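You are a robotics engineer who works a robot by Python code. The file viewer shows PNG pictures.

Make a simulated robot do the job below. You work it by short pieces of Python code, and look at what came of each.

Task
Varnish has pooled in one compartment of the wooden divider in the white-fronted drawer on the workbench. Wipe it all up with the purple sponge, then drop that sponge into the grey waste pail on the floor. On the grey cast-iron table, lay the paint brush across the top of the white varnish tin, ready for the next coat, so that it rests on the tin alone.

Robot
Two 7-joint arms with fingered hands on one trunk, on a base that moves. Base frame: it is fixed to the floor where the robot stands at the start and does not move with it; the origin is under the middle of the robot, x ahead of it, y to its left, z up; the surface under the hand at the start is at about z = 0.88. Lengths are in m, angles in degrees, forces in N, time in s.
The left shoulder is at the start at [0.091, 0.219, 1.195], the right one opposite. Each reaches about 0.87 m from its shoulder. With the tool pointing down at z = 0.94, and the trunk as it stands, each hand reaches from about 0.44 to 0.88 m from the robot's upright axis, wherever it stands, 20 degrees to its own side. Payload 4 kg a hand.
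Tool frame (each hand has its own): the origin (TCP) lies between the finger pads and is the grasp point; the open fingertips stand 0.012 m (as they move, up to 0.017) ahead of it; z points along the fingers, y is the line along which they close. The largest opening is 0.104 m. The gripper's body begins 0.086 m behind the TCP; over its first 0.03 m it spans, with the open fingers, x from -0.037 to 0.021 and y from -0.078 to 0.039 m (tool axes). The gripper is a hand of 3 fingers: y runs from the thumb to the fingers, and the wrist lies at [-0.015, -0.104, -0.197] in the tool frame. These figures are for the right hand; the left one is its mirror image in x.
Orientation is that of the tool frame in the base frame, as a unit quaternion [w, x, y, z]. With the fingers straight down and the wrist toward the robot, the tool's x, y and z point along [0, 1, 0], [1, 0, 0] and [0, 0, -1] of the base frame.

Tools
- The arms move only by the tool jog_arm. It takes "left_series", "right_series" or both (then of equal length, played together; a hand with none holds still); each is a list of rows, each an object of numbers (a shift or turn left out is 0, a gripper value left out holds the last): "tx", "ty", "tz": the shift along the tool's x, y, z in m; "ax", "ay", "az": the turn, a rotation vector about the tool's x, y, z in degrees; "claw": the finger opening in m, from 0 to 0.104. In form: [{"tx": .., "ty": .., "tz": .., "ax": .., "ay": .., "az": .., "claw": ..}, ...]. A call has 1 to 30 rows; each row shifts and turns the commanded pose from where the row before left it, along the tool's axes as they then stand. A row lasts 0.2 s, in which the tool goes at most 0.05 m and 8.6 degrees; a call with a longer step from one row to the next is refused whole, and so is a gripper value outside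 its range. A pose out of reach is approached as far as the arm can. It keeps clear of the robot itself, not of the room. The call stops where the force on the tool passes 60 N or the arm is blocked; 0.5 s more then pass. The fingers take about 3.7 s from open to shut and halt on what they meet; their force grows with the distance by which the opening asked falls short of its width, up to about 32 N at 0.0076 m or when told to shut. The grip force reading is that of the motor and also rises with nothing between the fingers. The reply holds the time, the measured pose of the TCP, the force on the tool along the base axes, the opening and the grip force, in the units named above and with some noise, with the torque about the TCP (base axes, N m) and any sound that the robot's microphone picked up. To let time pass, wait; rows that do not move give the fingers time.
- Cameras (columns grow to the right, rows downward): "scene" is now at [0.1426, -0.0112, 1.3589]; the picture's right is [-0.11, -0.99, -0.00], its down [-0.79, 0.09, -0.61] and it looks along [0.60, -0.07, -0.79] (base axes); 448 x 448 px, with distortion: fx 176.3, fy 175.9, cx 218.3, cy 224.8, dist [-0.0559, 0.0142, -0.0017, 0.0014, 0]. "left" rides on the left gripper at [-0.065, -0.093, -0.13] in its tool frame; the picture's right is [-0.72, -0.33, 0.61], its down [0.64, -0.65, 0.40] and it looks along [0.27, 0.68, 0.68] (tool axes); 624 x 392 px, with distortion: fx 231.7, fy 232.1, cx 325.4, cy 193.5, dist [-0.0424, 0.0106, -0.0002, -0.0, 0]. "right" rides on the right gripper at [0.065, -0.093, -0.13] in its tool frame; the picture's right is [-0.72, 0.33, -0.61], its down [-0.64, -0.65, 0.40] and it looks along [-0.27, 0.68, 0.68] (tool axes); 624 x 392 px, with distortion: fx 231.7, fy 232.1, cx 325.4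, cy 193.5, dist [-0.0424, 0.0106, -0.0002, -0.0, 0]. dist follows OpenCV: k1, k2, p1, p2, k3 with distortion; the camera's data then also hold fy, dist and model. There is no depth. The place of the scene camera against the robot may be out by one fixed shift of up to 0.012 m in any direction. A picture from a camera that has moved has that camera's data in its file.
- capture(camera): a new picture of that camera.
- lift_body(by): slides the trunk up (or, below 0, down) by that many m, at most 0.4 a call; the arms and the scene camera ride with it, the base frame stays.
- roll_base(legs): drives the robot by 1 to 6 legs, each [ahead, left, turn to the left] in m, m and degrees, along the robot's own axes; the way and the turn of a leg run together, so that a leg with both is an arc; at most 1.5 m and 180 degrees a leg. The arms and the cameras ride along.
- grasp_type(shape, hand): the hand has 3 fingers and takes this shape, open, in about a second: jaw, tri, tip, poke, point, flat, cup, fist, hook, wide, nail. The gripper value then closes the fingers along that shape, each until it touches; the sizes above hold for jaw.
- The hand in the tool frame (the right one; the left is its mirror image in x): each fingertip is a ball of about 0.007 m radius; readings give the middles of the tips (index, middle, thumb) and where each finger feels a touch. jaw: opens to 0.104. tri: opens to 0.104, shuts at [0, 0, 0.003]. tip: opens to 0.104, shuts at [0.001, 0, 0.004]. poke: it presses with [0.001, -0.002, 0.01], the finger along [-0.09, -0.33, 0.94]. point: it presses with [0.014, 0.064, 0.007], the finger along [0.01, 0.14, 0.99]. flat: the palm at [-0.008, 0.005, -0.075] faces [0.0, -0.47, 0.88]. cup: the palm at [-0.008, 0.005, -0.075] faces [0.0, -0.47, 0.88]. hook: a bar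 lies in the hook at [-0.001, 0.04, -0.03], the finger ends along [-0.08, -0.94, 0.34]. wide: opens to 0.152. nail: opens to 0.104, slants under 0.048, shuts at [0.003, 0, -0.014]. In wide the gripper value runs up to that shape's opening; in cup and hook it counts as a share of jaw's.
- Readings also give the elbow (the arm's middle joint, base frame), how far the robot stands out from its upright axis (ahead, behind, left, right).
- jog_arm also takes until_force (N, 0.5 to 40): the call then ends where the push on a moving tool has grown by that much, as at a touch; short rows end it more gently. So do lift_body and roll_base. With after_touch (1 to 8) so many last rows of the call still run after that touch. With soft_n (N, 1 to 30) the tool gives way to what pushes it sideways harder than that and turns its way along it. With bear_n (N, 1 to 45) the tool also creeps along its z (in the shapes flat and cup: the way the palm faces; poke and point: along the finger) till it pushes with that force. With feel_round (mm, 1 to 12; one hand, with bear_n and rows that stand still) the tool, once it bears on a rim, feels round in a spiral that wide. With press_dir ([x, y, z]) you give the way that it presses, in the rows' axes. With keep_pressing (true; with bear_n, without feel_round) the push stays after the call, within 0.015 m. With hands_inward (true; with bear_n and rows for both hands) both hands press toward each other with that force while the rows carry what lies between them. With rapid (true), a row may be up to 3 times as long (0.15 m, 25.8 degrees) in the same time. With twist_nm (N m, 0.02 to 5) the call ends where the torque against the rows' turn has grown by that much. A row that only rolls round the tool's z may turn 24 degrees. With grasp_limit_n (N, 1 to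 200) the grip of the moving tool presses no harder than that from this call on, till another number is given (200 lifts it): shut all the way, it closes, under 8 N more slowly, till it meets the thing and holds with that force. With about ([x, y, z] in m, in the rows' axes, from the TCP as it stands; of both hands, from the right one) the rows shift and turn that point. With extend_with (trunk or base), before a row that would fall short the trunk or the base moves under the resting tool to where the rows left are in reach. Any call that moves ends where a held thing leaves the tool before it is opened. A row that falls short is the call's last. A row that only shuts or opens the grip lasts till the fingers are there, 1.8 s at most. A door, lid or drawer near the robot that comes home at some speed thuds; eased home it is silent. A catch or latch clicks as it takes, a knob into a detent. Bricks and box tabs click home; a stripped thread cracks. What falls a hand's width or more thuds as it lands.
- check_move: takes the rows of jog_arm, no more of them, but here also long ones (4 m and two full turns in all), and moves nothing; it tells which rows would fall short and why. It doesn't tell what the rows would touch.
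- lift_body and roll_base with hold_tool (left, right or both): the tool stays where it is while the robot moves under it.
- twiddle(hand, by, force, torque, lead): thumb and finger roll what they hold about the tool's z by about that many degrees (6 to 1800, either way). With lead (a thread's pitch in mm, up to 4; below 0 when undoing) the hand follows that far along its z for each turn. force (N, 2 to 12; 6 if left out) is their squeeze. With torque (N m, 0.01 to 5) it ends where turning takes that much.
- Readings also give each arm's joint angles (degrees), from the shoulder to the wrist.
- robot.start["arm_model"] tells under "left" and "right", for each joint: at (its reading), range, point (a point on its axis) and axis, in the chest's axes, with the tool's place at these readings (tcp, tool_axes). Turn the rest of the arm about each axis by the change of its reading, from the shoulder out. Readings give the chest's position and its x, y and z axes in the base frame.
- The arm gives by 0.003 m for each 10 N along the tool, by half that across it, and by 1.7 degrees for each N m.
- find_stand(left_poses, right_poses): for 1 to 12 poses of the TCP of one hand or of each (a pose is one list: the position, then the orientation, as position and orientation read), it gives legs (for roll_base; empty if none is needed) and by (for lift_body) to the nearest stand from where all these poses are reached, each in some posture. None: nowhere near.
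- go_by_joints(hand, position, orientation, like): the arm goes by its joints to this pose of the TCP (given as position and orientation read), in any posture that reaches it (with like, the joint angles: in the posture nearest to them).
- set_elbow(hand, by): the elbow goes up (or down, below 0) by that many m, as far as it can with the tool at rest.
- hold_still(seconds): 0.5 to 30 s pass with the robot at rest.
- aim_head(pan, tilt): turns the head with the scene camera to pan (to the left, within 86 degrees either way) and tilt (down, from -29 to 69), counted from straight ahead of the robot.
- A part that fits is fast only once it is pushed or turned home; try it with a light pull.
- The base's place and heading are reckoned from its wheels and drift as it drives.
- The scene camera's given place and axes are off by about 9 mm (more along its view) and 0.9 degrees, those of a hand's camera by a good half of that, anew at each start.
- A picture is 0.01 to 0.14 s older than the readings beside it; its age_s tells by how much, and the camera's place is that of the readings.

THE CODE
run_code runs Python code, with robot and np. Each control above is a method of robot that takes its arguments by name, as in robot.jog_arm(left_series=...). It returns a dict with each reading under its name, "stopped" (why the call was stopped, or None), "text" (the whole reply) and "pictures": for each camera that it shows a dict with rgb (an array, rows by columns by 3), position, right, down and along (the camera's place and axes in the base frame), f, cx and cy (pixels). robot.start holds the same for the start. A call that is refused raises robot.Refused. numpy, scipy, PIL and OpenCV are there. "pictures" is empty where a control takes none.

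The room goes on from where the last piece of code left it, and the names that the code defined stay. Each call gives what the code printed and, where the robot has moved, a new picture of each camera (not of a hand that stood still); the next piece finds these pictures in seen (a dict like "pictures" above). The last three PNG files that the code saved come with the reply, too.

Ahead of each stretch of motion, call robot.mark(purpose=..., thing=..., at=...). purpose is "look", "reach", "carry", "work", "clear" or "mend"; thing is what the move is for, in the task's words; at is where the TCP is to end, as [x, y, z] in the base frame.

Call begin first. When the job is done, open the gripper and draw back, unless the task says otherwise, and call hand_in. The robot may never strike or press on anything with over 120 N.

Request:
begin()

```text
The code runs in /workdir/runs/start0.
t: 0.0
left_position: [0.4991, 0.1033, 1.1503]
left_orientation: [-0.001, 0.707, 0.707, 0.0]
left_wrist_force: [-0.1, 0.4, -1.1]
left_wrist_torque: [-0.01, 0.0, -0.01]
left_opening: 0.1035
left_gripper_force: 0.0
left_shape: jaw
left_fingertips: [[-0.0057, 0.0584, 0.003], [0.0109, 0.0593, 0.0039], [0.0004, -0.0592, 0.0024]]
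left_joint angles: [87.5, 63.9, -52.4, 124.2, 75.7, -96.3, 76.9]
left_elbow: [0.3277, 0.4213, 1.2675]
right_position: [0.5373, -0.3288, 1.1538]
right_orientation: [-0.001, 0.707, 0.707, 0.0]
right_wrist_force: [0.2, 0.6, -0.1]
right_wrist_torque: [-0.02, -0.03, 0.01]
right_opening: 0.1036
right_gripper_force: 0.1
right_shape: jaw
right_fingertips: [[0.0055, 0.0578, 0.0031], [-0.0104, 0.0582, 0.0031], [-0.0006, -0.0585, 0.0021]]
right_joint angles: [48.1, 81.8, -14.3, 113.0, -102.3, 90.2, -141.8]
right_elbow: [0.2123, -0.5161, 1.1975]
trunk travel left (down, up): [-0.591, 0.349]
robot x, y, heading: [0.0013, 0.0019, -0.1]
stands out: [0.614, 0.306, 0.492, 0.593]
chest position: [0.0029, -0.0001, 1.1745]
chest axes: [[1.0, 0.0, -0.0024], [0.0, 1.0, 0.0008], [0.0024, -0.0008, 1.0]]
head pan, tilt: [-6.4, 52.4]
at 0 s; pictures: scene, right, left
```

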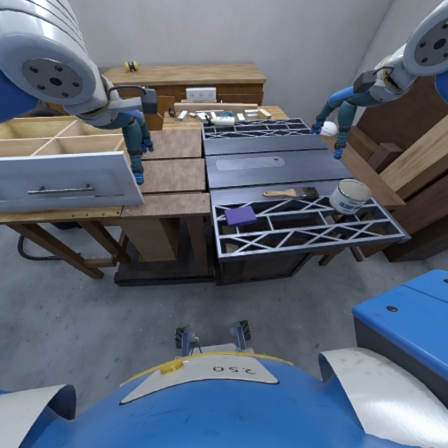

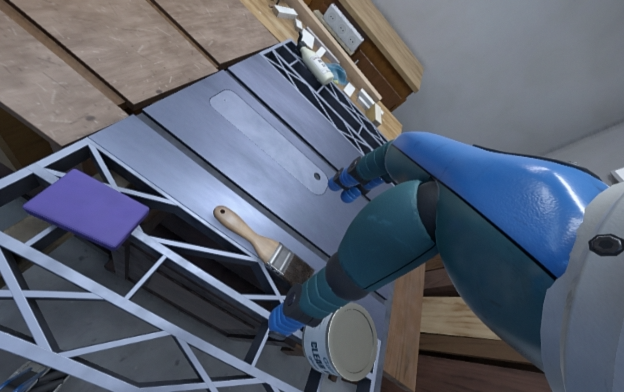

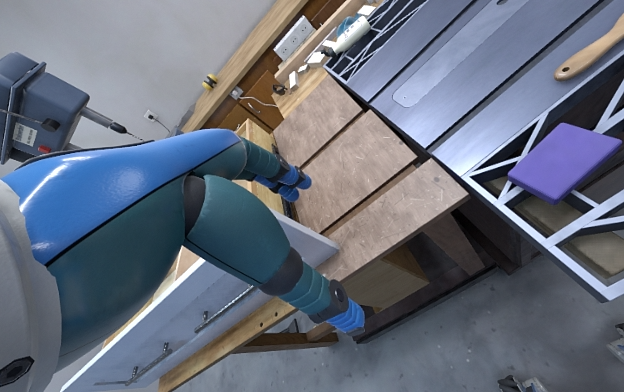

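```python
import cv2, os, json
from PIL import Image
print(robot.start.keys())
print({k:(v if k not in('pictures','arm_model') else None) for k,v in robot.start.items()})
print(robot.start['arm_model'])
P0=robot.start['pictures']
for k,v in P0.items():
    print(k,{a:(b if a!='rgb' else b.shape) for a,b in v.items()})
def save(p,name,scale=2,crop=None):
    im=p['rgb'] if isinstance(p,dict) else p
    if crop: im=im[crop[1]:crop[3],crop[0]:crop[2]]
    im=cv2.resize(np.ascontiguousarray(im),None,fx=scale,fy=scale,interpolation=cv2.INTER_CUBIC)
    Image.fromarray(im).save(name)
save(P0['scene'],'s0.png',3)
print([m for m in dir(robot) if not m.startswith('_')])
```

```text
dict_keys(['stopped', 'text', 't', 'left_position', 'left_orientation', 'left_wrist_force', 'left_wrist_torque', 'left_opening', 'left_gripper_force', 'left_shape', 'left_fingertips', 'left_joint angles', 'left_elbow', 'right_position', 'right_orientation', 'right_wrist_force', 'right_wrist_torque', 'right_opening', 'right_gripper_force', 'right_shape', 'right_fingertips', 'right_joint angles', 'right_elbow', 'trunk travel left (down, up)', 'robot x, y, heading', 'stands out', 'chest position', 'chest axes', 'head pan, tilt', 'pictures', 'arm_model'])
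{'stopped': None, 'text': 't: 0.0\nleft_position: [0.4991, 0.1033, 1.1503]\nleft_orientation: [-0.001, 0.707, 0.707, 0.0]\nleft_wrist_force: [-0.1, 0.4, -1.1]\nleft_wrist_torque: [-0.01, 0.0, -0.01]\nleft_opening: 0.1035\nleft_gripper_force: 0.0\nleft_shape: jaw\nleft_fingertips: [[-0.0057, 0.0584, 0.003], [0.0109, 0.0593, 0.0039], [0.0004, -0.0592, 0.0024]]\nleft_joint angles: [87.5, 63.9, -52.4, 124.2, 75.7, -96.3, 76.9]\nleft_elbow: [0.3277, 0.4213, 1.2675]\nright_position: [0.5373, -0.3288, 1.1538]\nright_orientation: [-0.001, 0.707, 0.707, 0.0]\nright_wrist_force: [0.2, 0.6, -0.1]\nright_wrist_torque: [-0.02, -0.03, 0.01]\nright_opening: 0.1036\nright_gripper_force: 0.1\nright_shape: jaw\nright_fingertips: [[0.0055, 0.0578, 0.0031], [-0.0104, 0.0582, 0.0031], [-0.0006, -0.0585, 0.0021]]\nright_joint angles: [48.1, 81.8, -14.3, 113.0, -102.3, 90.2, -141.8]\nright_elbow: [0.2123, -0.5161, 1.1975]\ntrunk travel left (down, up): [-0.591, 0.349]\nrobot x, y, heading: [0.0013, 0.0019, -0.1]\nstands out: [0.614, 0.306, 0.492, 0.593]\nchest position: [0.0029, -0.0001, 1.1745]\nchest axes: [[1.0, 0.0, -0.0024], [0.0, 1.0, 0.0008], [0.0024, -0.0008, 1.0]]\nhead pan, tilt: [-6.4, 52.4]', 't': 0.0, 'left_position': [0.4991, 0.1033, 1.1503], 'left_orientation': [-0.001, 0.707, 0.707, 0.0], 'left_wrist_force': [-0.1, 0.4, -1.1], 'left_wrist_torque': [-0.01, 0.0, -0.01], 'left_opening': 0.1035, 'left_gripper_force': 0.0, 'left_shape': 'jaw', 'left_fingertips': [[-0.0057, 0.0584, 0.003], [0.0109, 0.0593, 0.0039], [0.0004, -0.0592, 0.0024]], 'left_joint angles': [87.5, 63.9, -52.4, 124.2, 75.7, -96.3, 76.9], 'left_elbow': [0.3277, 0.4213, 1.2675], 'right_position': [0.5373, -0.3288, 1.1538], 'right_orientation': [-0.001, 0.707, 0.707, 0.0], 'right_wrist_force': [0.2, 0.6, -0.1], 'right_wrist_torque':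 [-0.02, -0.03, 0.01], 'right_opening': 0.1036, 'right_gripper_force': 0.1, 'right_shape': 'jaw', 'right_fingertips': [[0.0055, 0.0578, 0.0031], [-0.0104, 0.0582, 0.0031], [-0.0006, -0.0585, 0.0021]], 'right_joint angles': [48.1, 81.8, -14.3, 113.0, -102.3, 90.2, -141.8], 'right_elbow': [0.2123, -0.5161, 1.1975], 'trunk travel left (down, up)': [-0.591, 0.349], 'robot x, y, heading': [0.0013, 0.0019, -0.1], 'stands out': [0.614, 0.306, 0.492, 0.593], 'chest position': [0.0029, -0.0001, 1.1745], 'chest axes': [[1.0, 0.0, -0.0024], [0.0, 1.0, 0.0008], [0.0024, -0.0008, 1.0]], 'head pan, tilt': [-6.4, 52.4], 'pictures': None, 'arm_model': None}
{'left': {'at': [87.46, 63.88, -52.43, 124.19, 75.75, -96.28, 76.89], 'range': [[-66.0, 170.0], [-23.0, 147.0], [-147.0, 147.0], [2.0, 144.0], [-164.0, 164.0], [-115.0, 115.0], [-172.0, 172.0]], 'point': [[0.0672, 0.1559, 0.0009], [0.0878, 0.2201, 0.0198], [0.1535, 0.2877, 0.0377], [0.325, 0.4247, 0.0916], [0.3638, 0.3314, 0.126], [0.3884, 0.1209, 0.1749], [0.4217, 0.1208, 0.1311]], 'axis': [[0.0007, -0.9556, -0.2948], [0.042, -0.2945, 0.9547], [-0.6849, -0.7043, -0.1871], [0.4103, -0.1605, -0.8977], [-0.1133, 0.9678, -0.2248], [-0.776, -0.2275, -0.5882], [-0.6043, 0.0013, 0.7968]], 'slides': [False, False, False, False, False, False, False], 'tcp': [0.4935, 0.1055, -0.022], 'tool_axes': [[0.0002, 1.0, -0.0014], [1.0, -0.0002, 0.0031], [0.0031, -0.0014, -1.0]]}, 'right': {'at': [48.08, 81.81, -14.31, 112.98, -102.28, 90.21, -141.77], 'range': [[-66.0, 170.0], [-23.0, 147.0], [-147.0, 147.0], [2.0, 144.0], [-164.0, 164.0], [-115.0, 115.0], [-172.0, 172.0]], 'point': [[0.0672, -0.1541, 0.0012], [0.0825, -0.222, 0.0078], [0.1132, -0.313, 0.0073], [0.209, -0.5172, 0.0217], [0.2911, -0.4768, 0.0765], [0.4267, -0.3421, 0.1805], [0.46, -0.3421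, 0.1367]], 'axis': [[-0.0007, -0.9551, 0.2963], [-0.6664, -0.2205, -0.7123], [0.3189, -0.9478, -0.005], [-0.4884, -0.1689, 0.8561], [0.6233, 0.6191, 0.4777], [-0.4929, 0.7853, -0.3746], [0.6047, -0.0003, -0.7964]], 'slides': [False, False, False, False, False, False, False], 'tcp': [0.5319, -0.3271, -0.0164], 'tool_axes': [[-0.0001, 1.0, -0.0005], [1.0, 0.0001, 0.0037], [0.0037, -0.0005, -1.0]]}}
scene {'position': array([ 0.1426, -0.0112,  1.3589]), 'right': array([-1.118e-01, -9.937e-01, -5.000e-04]), 'down': array([-0.7884,  0.089 , -0.6086]), 'along': array([ 0.6049, -0.0676, -0.7934]), 'f': 176.3, 'cx': 218.3, 'cy': 224.8, 'fy': 175.9, 'dist': array([-0.0559,  0.0142, -0.0017,  0.0014,  0.    ]), 'model': 'radial', 'age_s': 0.021, 'rgb': (448, 448, 3)}
right {'position': array([ 0.4447, -0.2649,  1.2843]), 'right': array([ 0.3264, -0.7191,  0.6135]), 'down': array([-0.6528, -0.6409, -0.4038]), 'along': array([ 0.6836, -0.2687, -0.6786]), 'f': 231.7, 'cx': 325.4, 'cy': 193.5, 'fy': 232.1, 'dist': array([-0.0424,  0.0106, -0.0002, -0.    ,  0.    ]), 'model': 'radial', 'age_s': 0.038, 'rgb': (392, 624, 3)}
left {'position': array([0.4067, 0.0378, 1.2791]), 'right': array([-0.3273, -0.7191, -0.6131]), 'down': array([-0.653 ,  0.6411, -0.4034]), 'along': array([ 0.6831,  0.2683, -0.6793]), 'f': 231.7, 'cx': 325.4, 'cy': 193.5, 'fy': 232.1, 'dist': array([-0.0424,  0.0106, -0.0002, -0.    ,  0.    ]), 'model': 'radial', 'age_s': 0.026, 'rgb': (392, 624, 3)}
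['Refused', 'start']
at 0 s; pictures: s0.png
```

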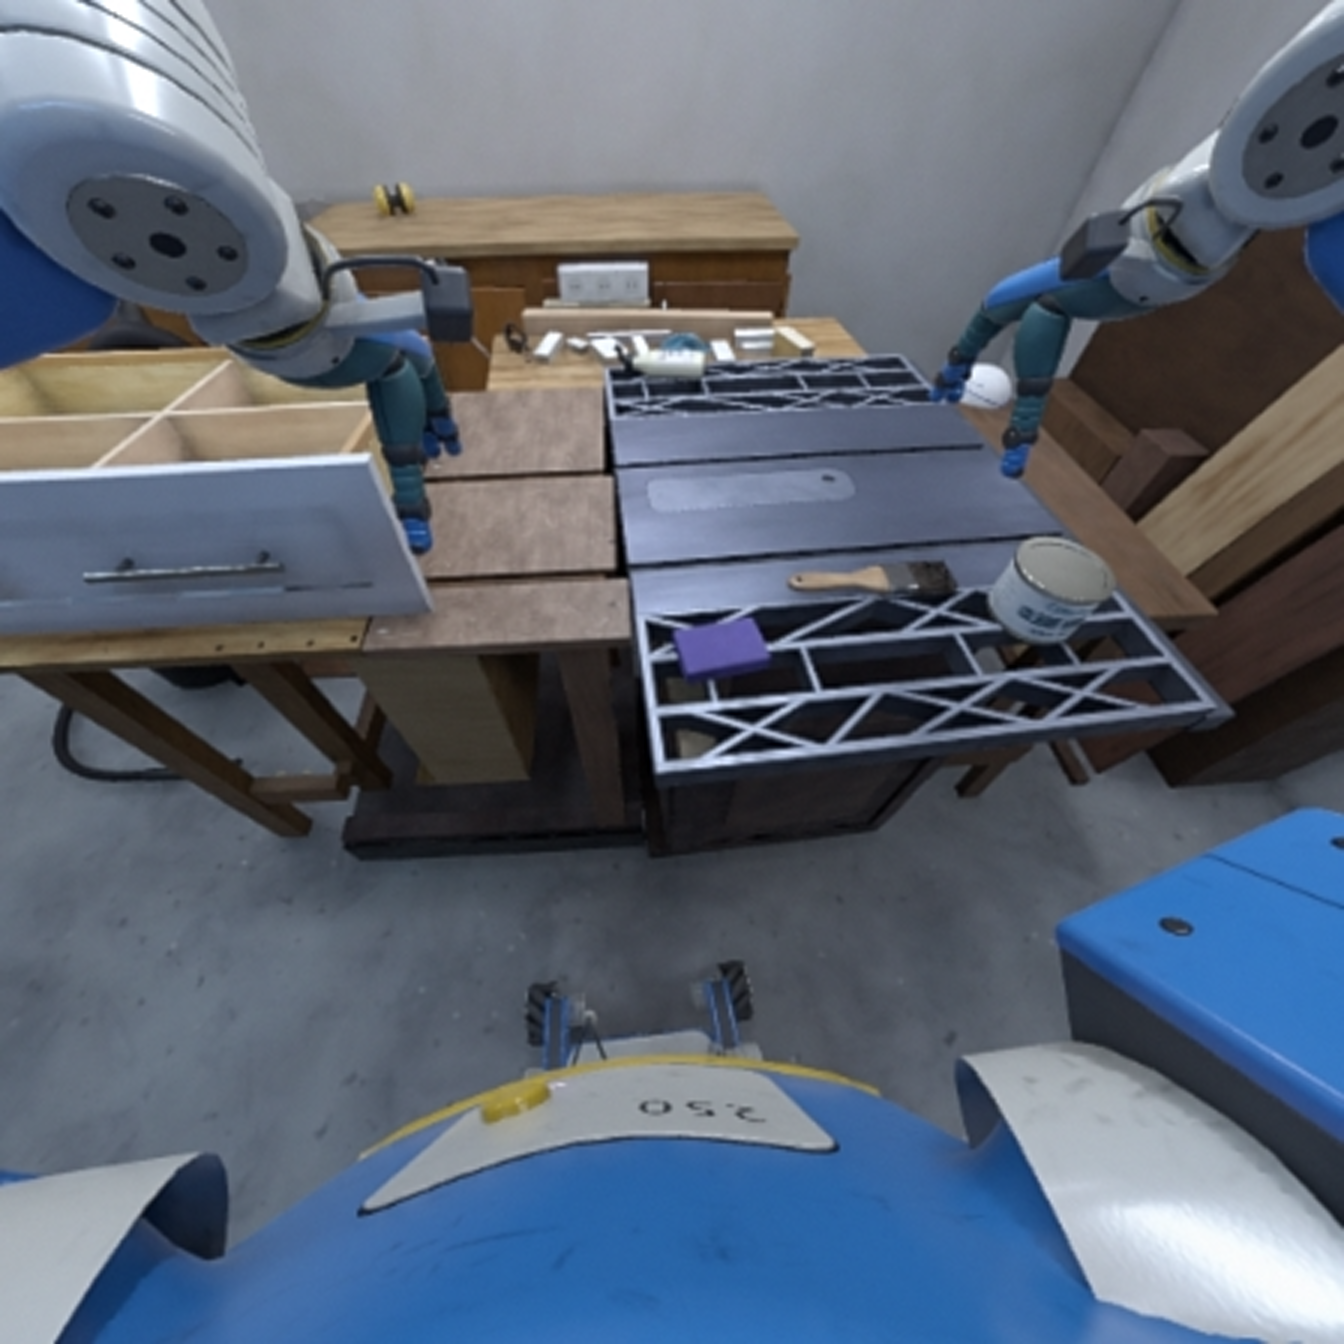

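```python
from scipy.spatial.transform import Rotation as Rot
def ray(p,u,v):
    K=np.array([[p['f'],0,p['cx']],[0,p['fy'],p['cy']],[0,0,1]])
    x,y=cv2.undistortPointsIter(np.array([[[u,v]]],float),K,np.array(p['dist']),None,None,(3,100,1e-9))[0,0]
    d=x*p['right']+y*p['down']+p['along']
    return np.array(p['position']),d/np.linalg.norm(d)
def onz(p,u,v,z):
    o,d=ray(p,u,v); return o+d*(z-o[2])/d[2]
def proj(p,X):
    X=np.atleast_2d(np.array(X,float))-p['position']
    C=np.stack([X@p['right'],X@p['down'],X@p['along']],1)
    K=np.array([[p['f'],0,p['cx']],[0,p['fy'],p['cy']],[0,0,1]])
    return cv2.projectPoints(C,np.zeros(3),np.zeros(3),K,np.array(p['dist']))[0][:,0]
def tri(*obs):
    A=np.zeros((3,3));b=np.zeros(3);R=[]
    for p,u,v in obs:
        o,d=ray(p,u,v);M=np.eye(3)-np.outer(d,d);A+=M;b+=M@o;R.append((o,M))
    X=np.linalg.solve(A,b)
    return X,[round(float(np.linalg.norm(M@(X-o))),4) for o,M in R]
np.set_printoptions(precision=4,suppress=True)
robot.mark(purpose='look',thing='white-fronted drawer and grey waste pail',at=[0.4991,0.1033,1.1503])
r=robot.aim_head(pan=55,tilt=48)
print(r['text'])
H1=r['pictures'].get('scene') or robot.capture(camera='scene')['pictures']['scene']
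save(H1,'h1.png',3)
```

```text
t: 1.7
left_position: [0.4995, 0.1035, 1.15]
left_orientation: [-0.002, 0.707, 0.707, 0.0]
left_wrist_force: [0.2, 0.2, -0.3]
left_wrist_torque: [0.03, -0.01, -0.01]
left_opening: 0.1035
left_gripper_force: 0.1
left_shape: jaw
left_fingertips: [[-0.0057, 0.0584, 0.003], [0.0109, 0.0593, 0.0039], [0.0004, -0.0592, 0.0024]]
left_joint angles: [87.4, 63.9, -52.5, 124.1, 75.7, -96.3, 76.8]
left_elbow: [0.3277, 0.4213, 1.2675]
right_position: [0.5377, -0.3285, 1.1542]
right_orientation: [-0.001, 0.707, 0.707, 0.0]
right_wrist_force: [-0.7, -0.1, 1.1]
right_wrist_torque: [-0.01, 0.0, 0.03]
right_opening: 0.1036
right_gripper_force: 0.0
right_shape: jaw
right_fingertips: [[0.0055, 0.0578, 0.0031], [-0.0104, 0.0582, 0.0031], [-0.0006, -0.0585, 0.0021]]
right_joint angles: [48.3, 81.7, -14.4, 112.8, -102.3, 90.3, -141.8]
right_elbow: [0.211, -0.5162, 1.1939]
trunk travel left (down, up): [-0.591, 0.349]
robot x, y, heading: [0.0013, 0.0019, -0.1]
stands out: [0.614, 0.306, 0.492, 0.593]
chest position: [0.0029, -0.0001, 1.1745]
chest axes: [[1.0, 0.0, -0.0024], [0.0, 1.0, 0.0007], [0.0024, -0.0007, 1.0]]
head pan, tilt: [55.0, 48.0]
at 2 s; pictures: scene, h1.png
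```

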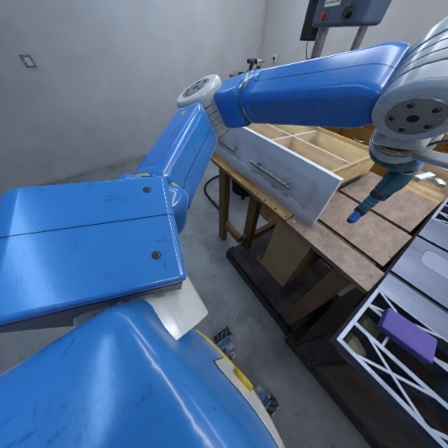

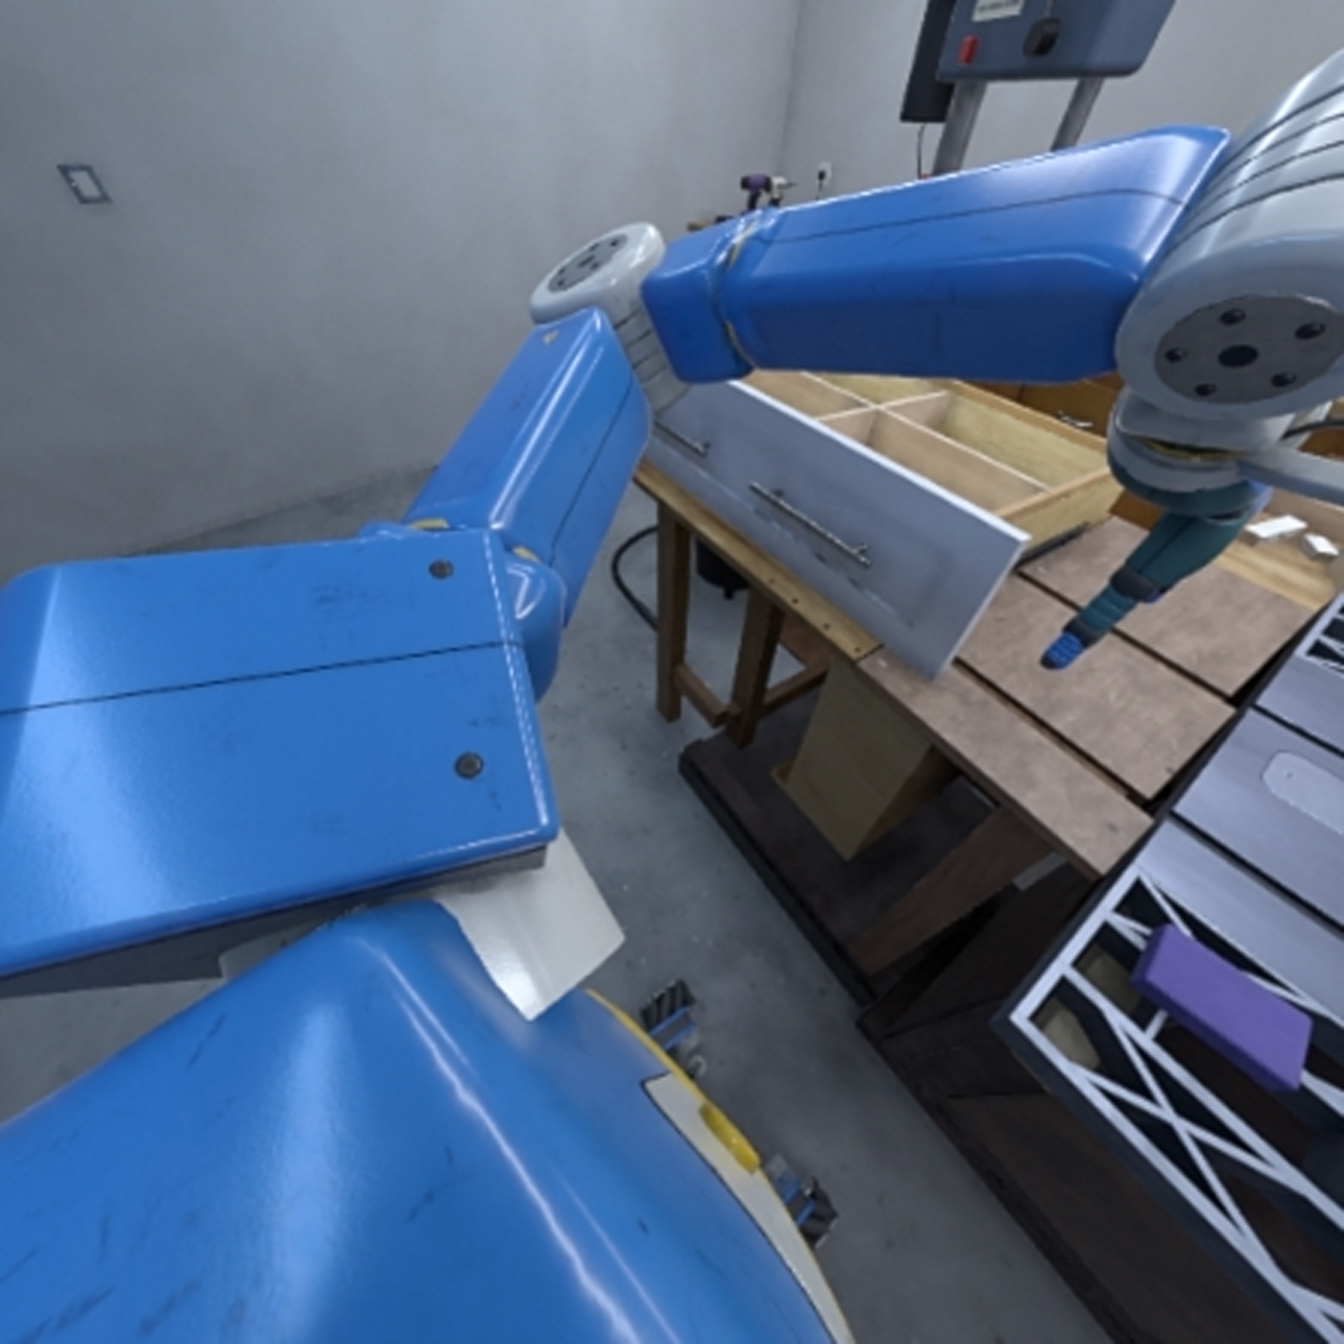

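```python
robot.mark(purpose='look',thing='grey waste pail',at=[0.4991,0.1033,1.1503])
r=robot.aim_head(pan=-70,tilt=48)
H2=r['pictures'].get('scene') or robot.capture(camera='scene')['pictures']['scene']
save(H2,'h2.png',3)
```

```text
at 4 s; pictures: scene, h2.png
```

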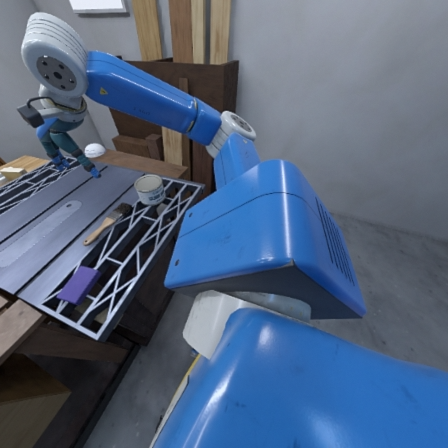

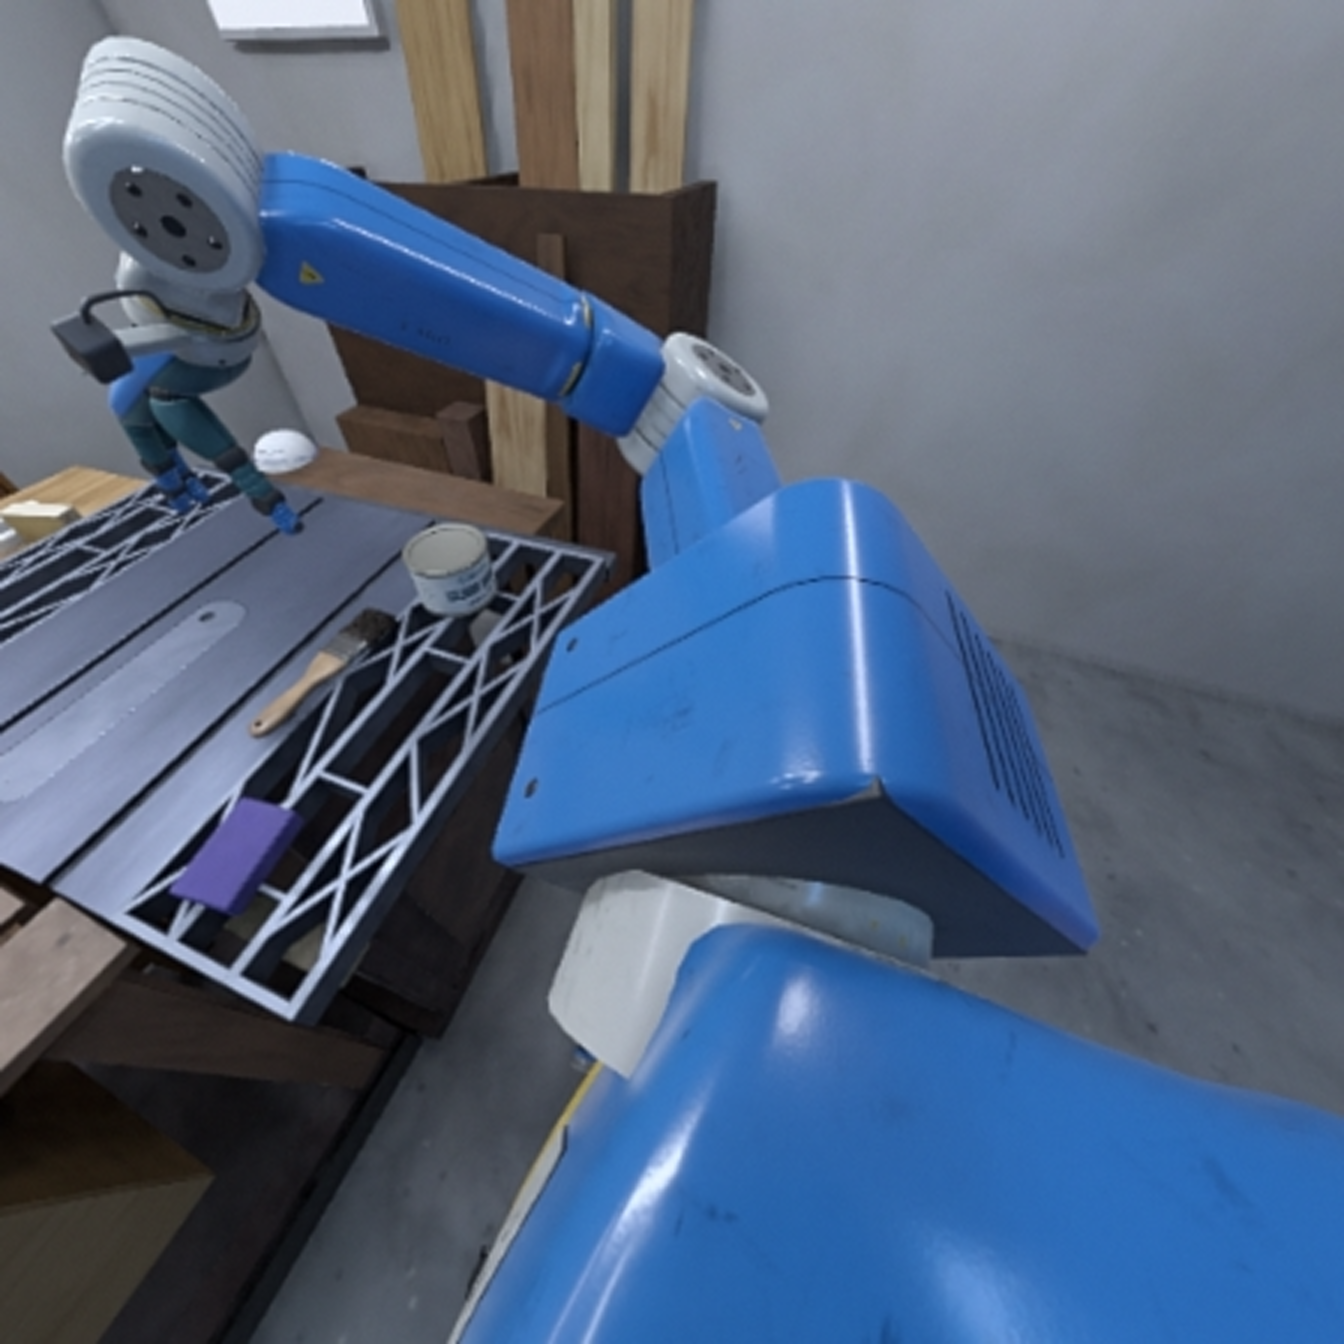

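```python
def grid(p,name,crop,scale=6,step=10,pts=None):
    im=p['rgb'][crop[1]:crop[3],crop[0]:crop[2]]
    im=cv2.resize(np.ascontiguousarray(im),None,fx=scale,fy=scale,interpolation=cv2.INTER_CUBIC).copy()
    for u in range((crop[0]//step+1)*step,crop[2],step):
        x=int((u-crop[0]+.5)*scale); cv2.line(im,(x,0),(x,8),(255,255,0),1); cv2.putText(im,str(u),(x-12,20),0,0.38,(255,255,0),1)
        for v in range((crop[1]//step+1)*step,crop[3],step):
            y=int((v-crop[1]+.5)*scale); cv2.circle(im,(x,y),1,(255,255,0),-1)
    for v in range((crop[1]//step+1)*step,crop[3],step):
        y=int((v-crop[1]+.5)*scale); cv2.line(im,(0,y),(8,y),(255,255,0),1); cv2.putText(im,str(v),(10,y+4),0,0.38,(255,255,0),1)
    if pts is not None:
        for u,v in proj(p,pts):
            cv2.circle(im,(int((u-crop[0]+.5)*scale),int((v-crop[1]+.5)*scale)),3,(255,0,0),1)
    Image.fromarray(im).save(name)
grid(P0['right'],'a.png',(10,150,170,270),7)
grid(P0['left'],'b.png',(490,105,624,225),7)
grid(P0['scene'],'c.png',(205,170,385,245),7)
```

```text
at 4 s; pictures: a.png, b.png, c.png
```

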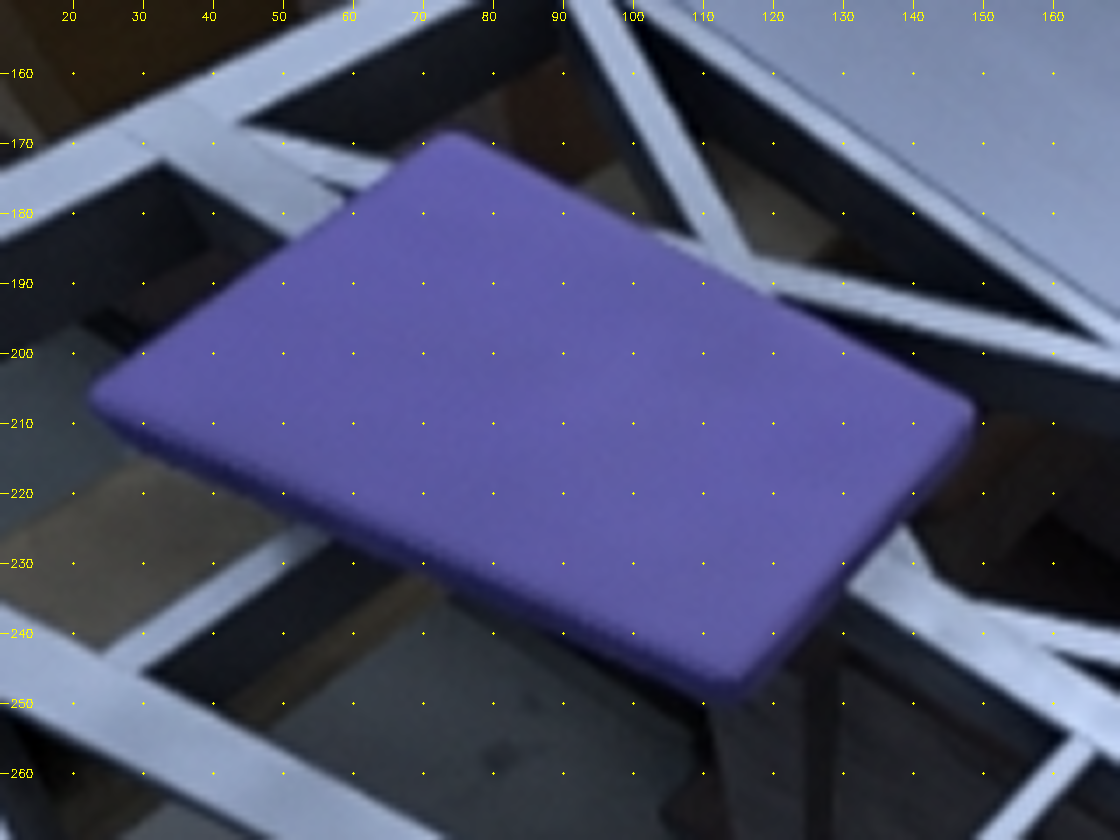

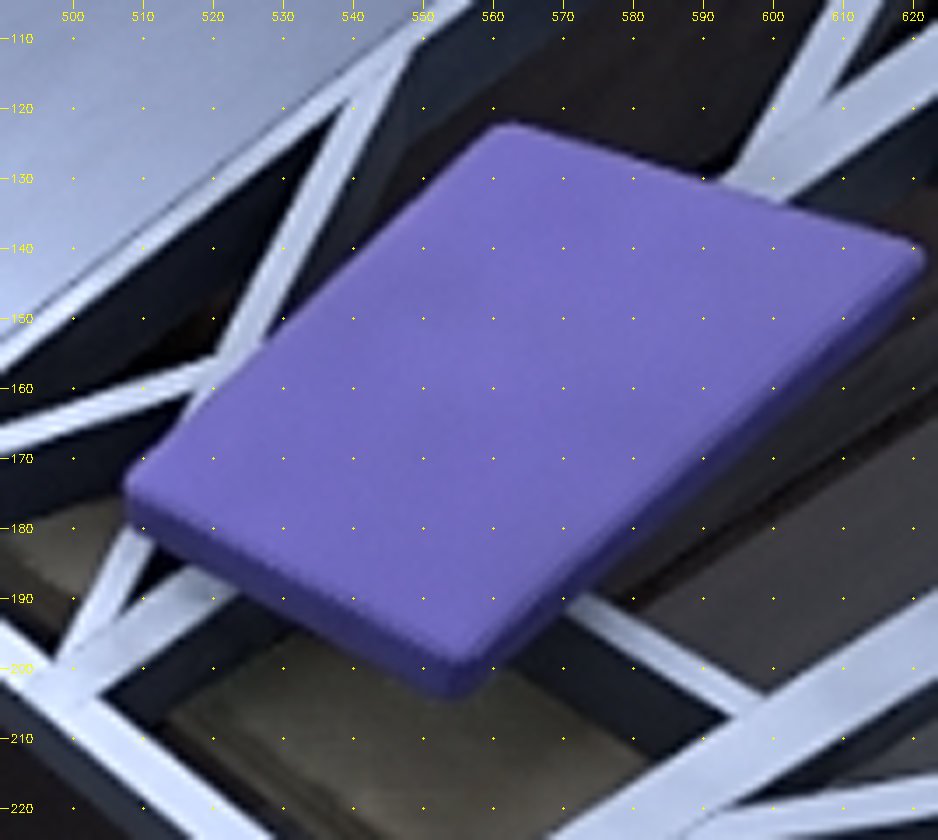

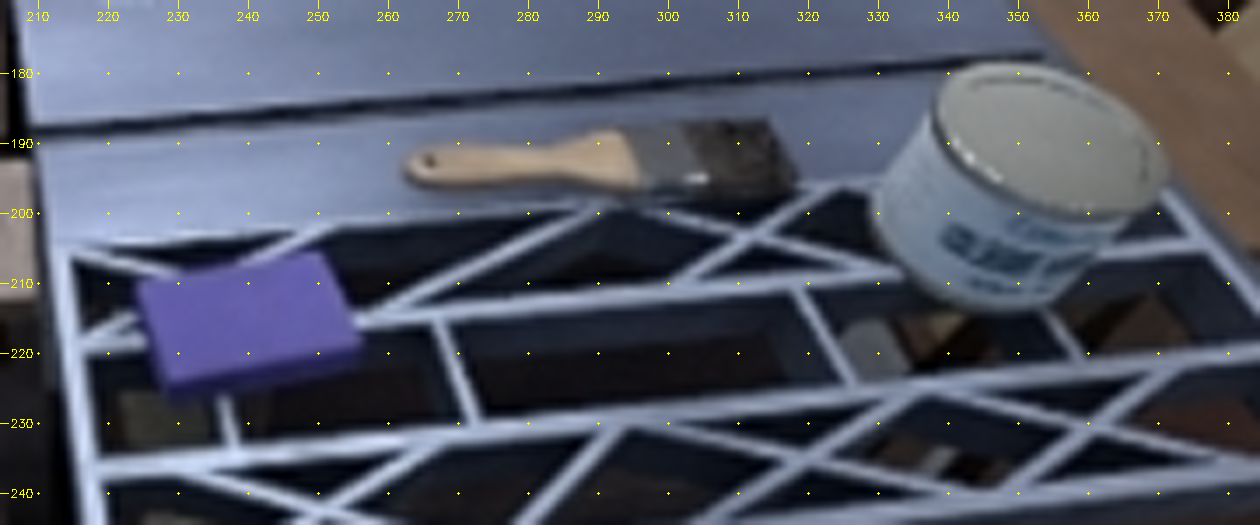

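```python
S,Rr,L=P0['scene'],P0['right'],P0['left']
cs=[tri((Rr,73.5,167),(L,506.5,174),(S,223.5,209.5)), # far left
tri((Rr,150,208),(L,561,120.5),(S,250,205)), # far right
tri((Rr,114.5,248),(L,623,140),(S,256.5,219)), # near right
tri((Rr,21,206),(L,555,200),(S,228,224.5))]
for c in cs: print(c)
C=np.array([c[0] for c in cs]); print(C.mean(0),[np.linalg.norm(C[i]-C[(i+1)%4]) for i in range(4)])
print('RL only',[tri(a,b) for a,b in [((Rr,73.5,167),(L,506.5,174)),((Rr,150,208),(L,561,120.5)),((Rr,114.5,248),(L,623,140)),((Rr,21,206),(L,555,200))]])
print('table',tri((Rr,27,244.5),(L,597,206),(S,238,234)))
grid(P0['right'],'a.png',(200,190,400,392),5)
grid(H1,'b.png',(200,100,400,240),6)
grid(P0['scene'],'c.png',(0,100,180,240),7)
```

```text
(array([ 0.5637, -0.081 ,  0.895 ]), [0.0037, 0.0052, 0.0042])
(array([ 0.5776, -0.1815,  0.8944]), [0.0043, 0.0071, 0.0057])
(array([ 0.5118, -0.1904,  0.8921]), [0.0039, 0.0069, 0.0061])
(array([ 0.4988, -0.0894,  0.891 ]), [0.0037, 0.0064, 0.0059])
[ 0.538  -0.1356  0.8931] [np.float64(0.10145259775462989), np.float64(0.06645134801005297), np.float64(0.10181222486899026), np.float64(0.06554283474484833)]
RL only [(array([ 0.5627, -0.0836,  0.8989]), [0.0036, 0.0036]), (array([ 0.5762, -0.1835,  0.9005]), [0.0047, 0.0047]), (array([ 0.5112, -0.1925,  0.8987]), [0.0041, 0.0041]), (array([ 0.4983, -0.0929,  0.8967]), [0.0036, 0.0036])]
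table (array([ 0.4724, -0.12  ,  0.868 ]), [0.0032, 0.0059, 0.0053])
at 4 s; pictures: a.png, b.png, c.png
```

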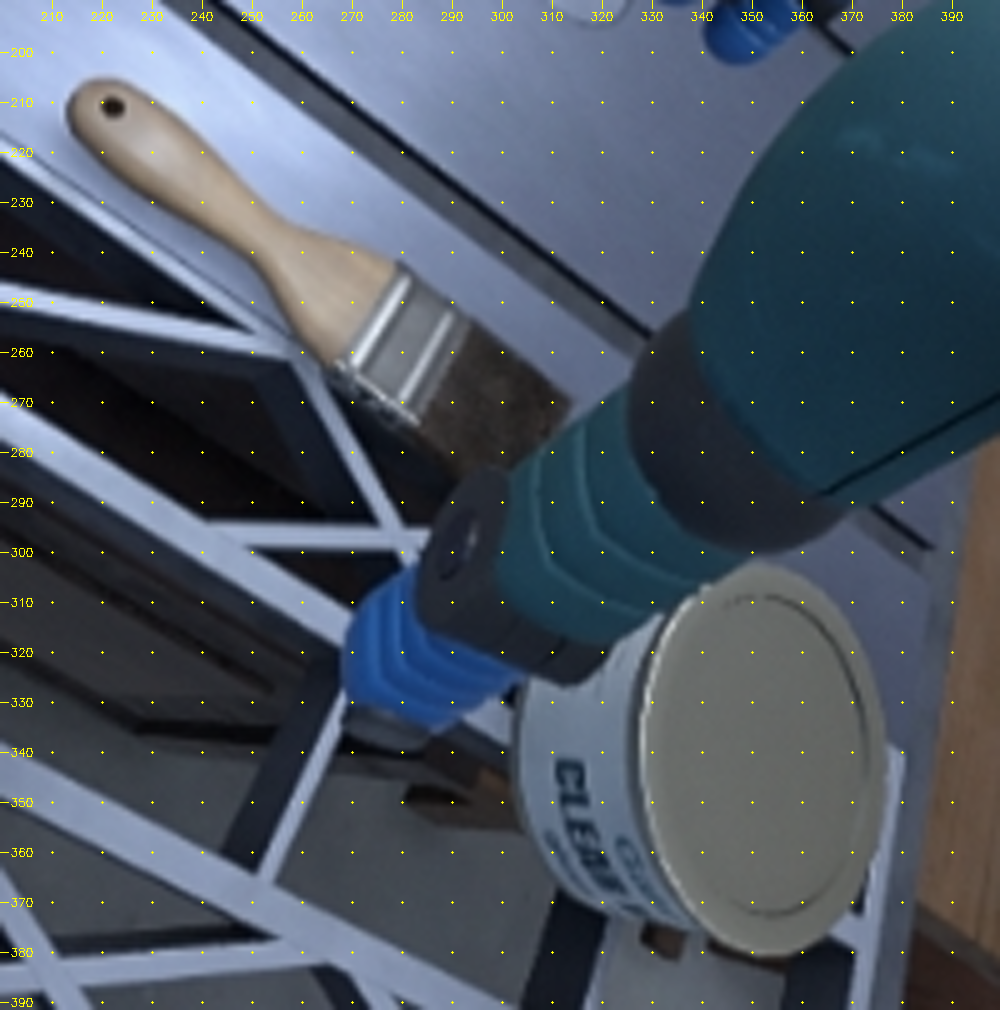

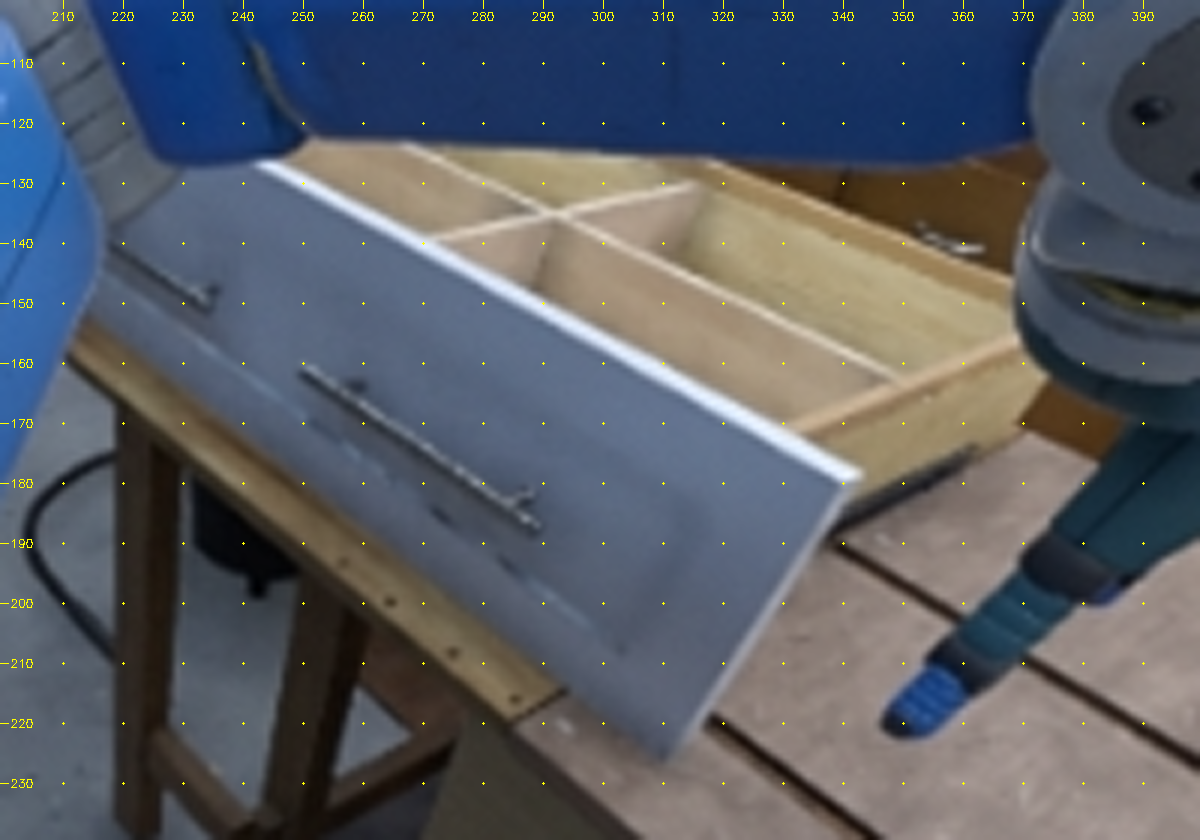

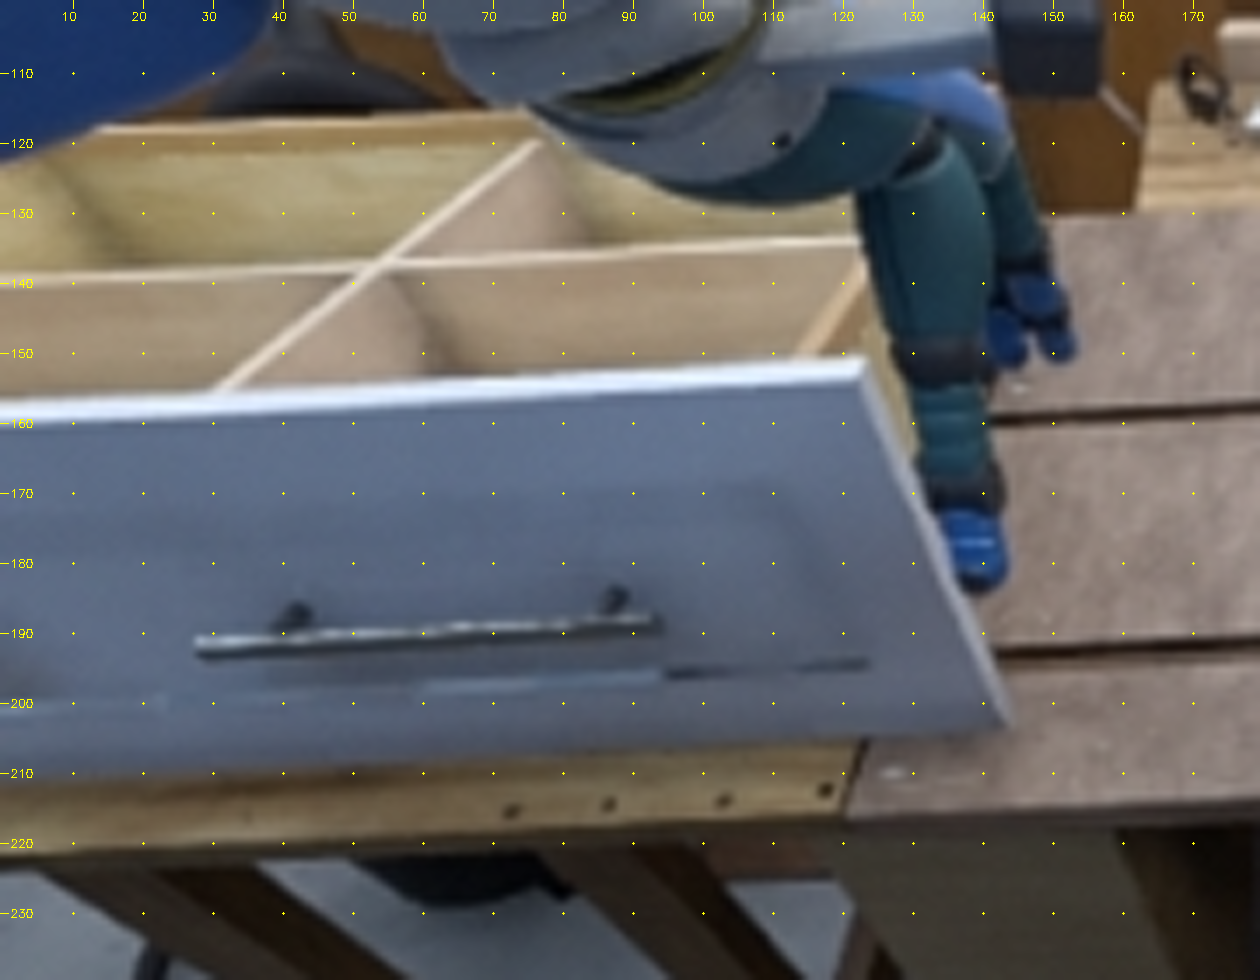

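```python
print('front top right',tri((S,123,152),(H1,342,179),(L,339,249)))
print('front bottom right',tri((S,144.5,203.5),(H1,310,227)), onz(S,144.5,203.5,0.88), onz(H1,310,227,0.88))
print('cross',tri((S,53,137.5),(H1,292,134.5)))
for z in (1.0,1.03,1.06):
    print(z,'cross',onz(S,53,137.5,z),onz(H1,292,134.5,z),'back',onz(S,76,120,z),'right end',onz(H1,349,163,z))
print('bench edge',onz(S,120,217,.88),onz(S,0,223,.88),onz(H1,212,160,.88),onz(S,210,213,.88))
print('table corners',onz(S,219,257,.875),onz(S,408,236,.875))
print('floor things',onz(S,115,286,0),onz(S,216,285,0),onz(S,100,278,0),onz(H1,222,240,0),onz(H1,205,190,0),onz(S,20,248,0),onz(S,40,260,0))
print('wheels',onz(S,180,328,0.05),onz(S,245,321,0.05))
print('left wall',onz(H1,40,185,0),onz(H1,145,156,0),'right wall',onz(H2,335,213,0),onz(H2,447,243,0))
print('brush hole',tri((Rr,222.3,210.7),(S,265.8,192.6),(L,567,70)))
print('tin top', tri((Rr,352.5,340),(S,354,189.5),(H2,148.5,183.5)))
def floor_map(ps,name,xr=(-2,2.5),yr=(-2.5,3),z=0,res=0.005):
    xs=np.arange(xr[1],xr[0],-res);ys=np.arange(yr[1],yr[0],-res)
    X,Y=np.meshgrid(xs,ys,indexing='ij');W=np.stack([X,Y,np.full_like(X,z)],-1)
    outs=[]
    for p in ps:
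        D=W-p['position'];c=D@p['along'];x=D@p['right']/np.maximum(c,1e-3);y=D@p['down']/np.maximum(c,1e-3)
        k=p['dist'];r2=x*x+y*y;f=1+k[0]*r2+k[1]*r2*r2
        u=p['f']*(x*f+2*k[2]*x*y+k[3]*(r2+2*x*x))+p['cx'];v=p['fy']*(y*f+k[2]*(r2+2*y*y)+2*k[3]*x*y)+p['cy']
        u[(c<0.01)|(r2>6)]=-10
        outs.append(cv2.remap(p['rgb'],u.astype(np.float32),v.astype(np.float32),cv2.INTER_CUBIC))
    st=0.5 if res>0.002 else 0.05
    for o in outs:
        for gx in np.arange(np.ceil(xr[0]/st)*st,xr[1],st):
            i=int(round((xr[1]-gx)/res)); cv2.putText(o,'%.2f'%gx,(0,i+4),0,0.4,(255,255,0),1)
            for gy in np.arange(np.ceil(yr[0]/st)*st,yr[1],st):
                j=int(round((yr[1]-gy)/res)); cv2.circle(o,(j,i),1,(255,0,0),-1); cv2.putText(o,'%.2f'%gy,(j-15,12),0,0.4,(255,255,0),1)
    Image.fromarray(np.concatenate(outs,1)).save(name)
    return outs
_=floor_map([S,H1,H2],'a.png',res=0.01)
```

```text
front top right (array([0.4885, 0.1418, 1.162 ]), [0.0108, 0.0395, 0.0447])
front bottom right (array([0.7445, 0.2648, 0.7763]), [0.0033, 0.0033]) [0.6413 0.2169 0.88  ] [0.6286 0.2308 0.88  ]
cross (array([1.0776, 0.7096, 0.9633]), [0.0007, 0.0007])
1.0 cross [0.9893 0.6416 1.    ] [0.991 0.653 1.   ] back [1.1724 0.6105 1.    ] right end [0.95   0.3168 1.    ]
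1.03 cross [0.9185 0.5871 1.03  ] [0.9187 0.6058 1.03  ] back [1.0863 0.5585 1.03  ] right end [0.881  0.2971 1.03  ]
1.06 cross [0.8477 0.5325 1.06  ] [0.8463 0.5586 1.06  ] back [1.0002 0.5065 1.06  ] right end [0.812  0.2775 1.06  ]
bench edge [0.5825 0.2971 0.88  ] [0.6034 0.7426 0.88  ] [0.6082 0.8554 0.88  ] [ 0.5646 -0.0282  0.88  ]
table corners [ 0.3884 -0.0407  0.875 ] [ 0.3885 -0.694   0.875 ]
floor things [0.6663 0.7459 0.    ] [ 0.5954 -0.0432  0.    ] [0.7445 0.8854 0.    ] [ 0.7247  0.9013 -0.    ] [1.0122 1.6691 0.    ] [1.1102 1.7348 0.    ] [0.9623 1.4781 0.    ]
wheels [0.3184 0.2231 0.05  ] [ 0.3135 -0.2085  0.05  ]
left wall [-0.8036  3.1248  0.    ] [0.6944 3.0334 0.    ] right wall [-0.6787 -1.8636  0.    ] [-1.7281 -1.7887  0.    ]
brush hole (array([ 0.6444, -0.261 ,  0.8861]), [0.0023, 0.0046, 0.0045])
tin top (array([ 0.5672, -0.565 ,  0.9402]), [0.0042, 0.0059, 0.0017])
at 4 s; pictures: a.png
```

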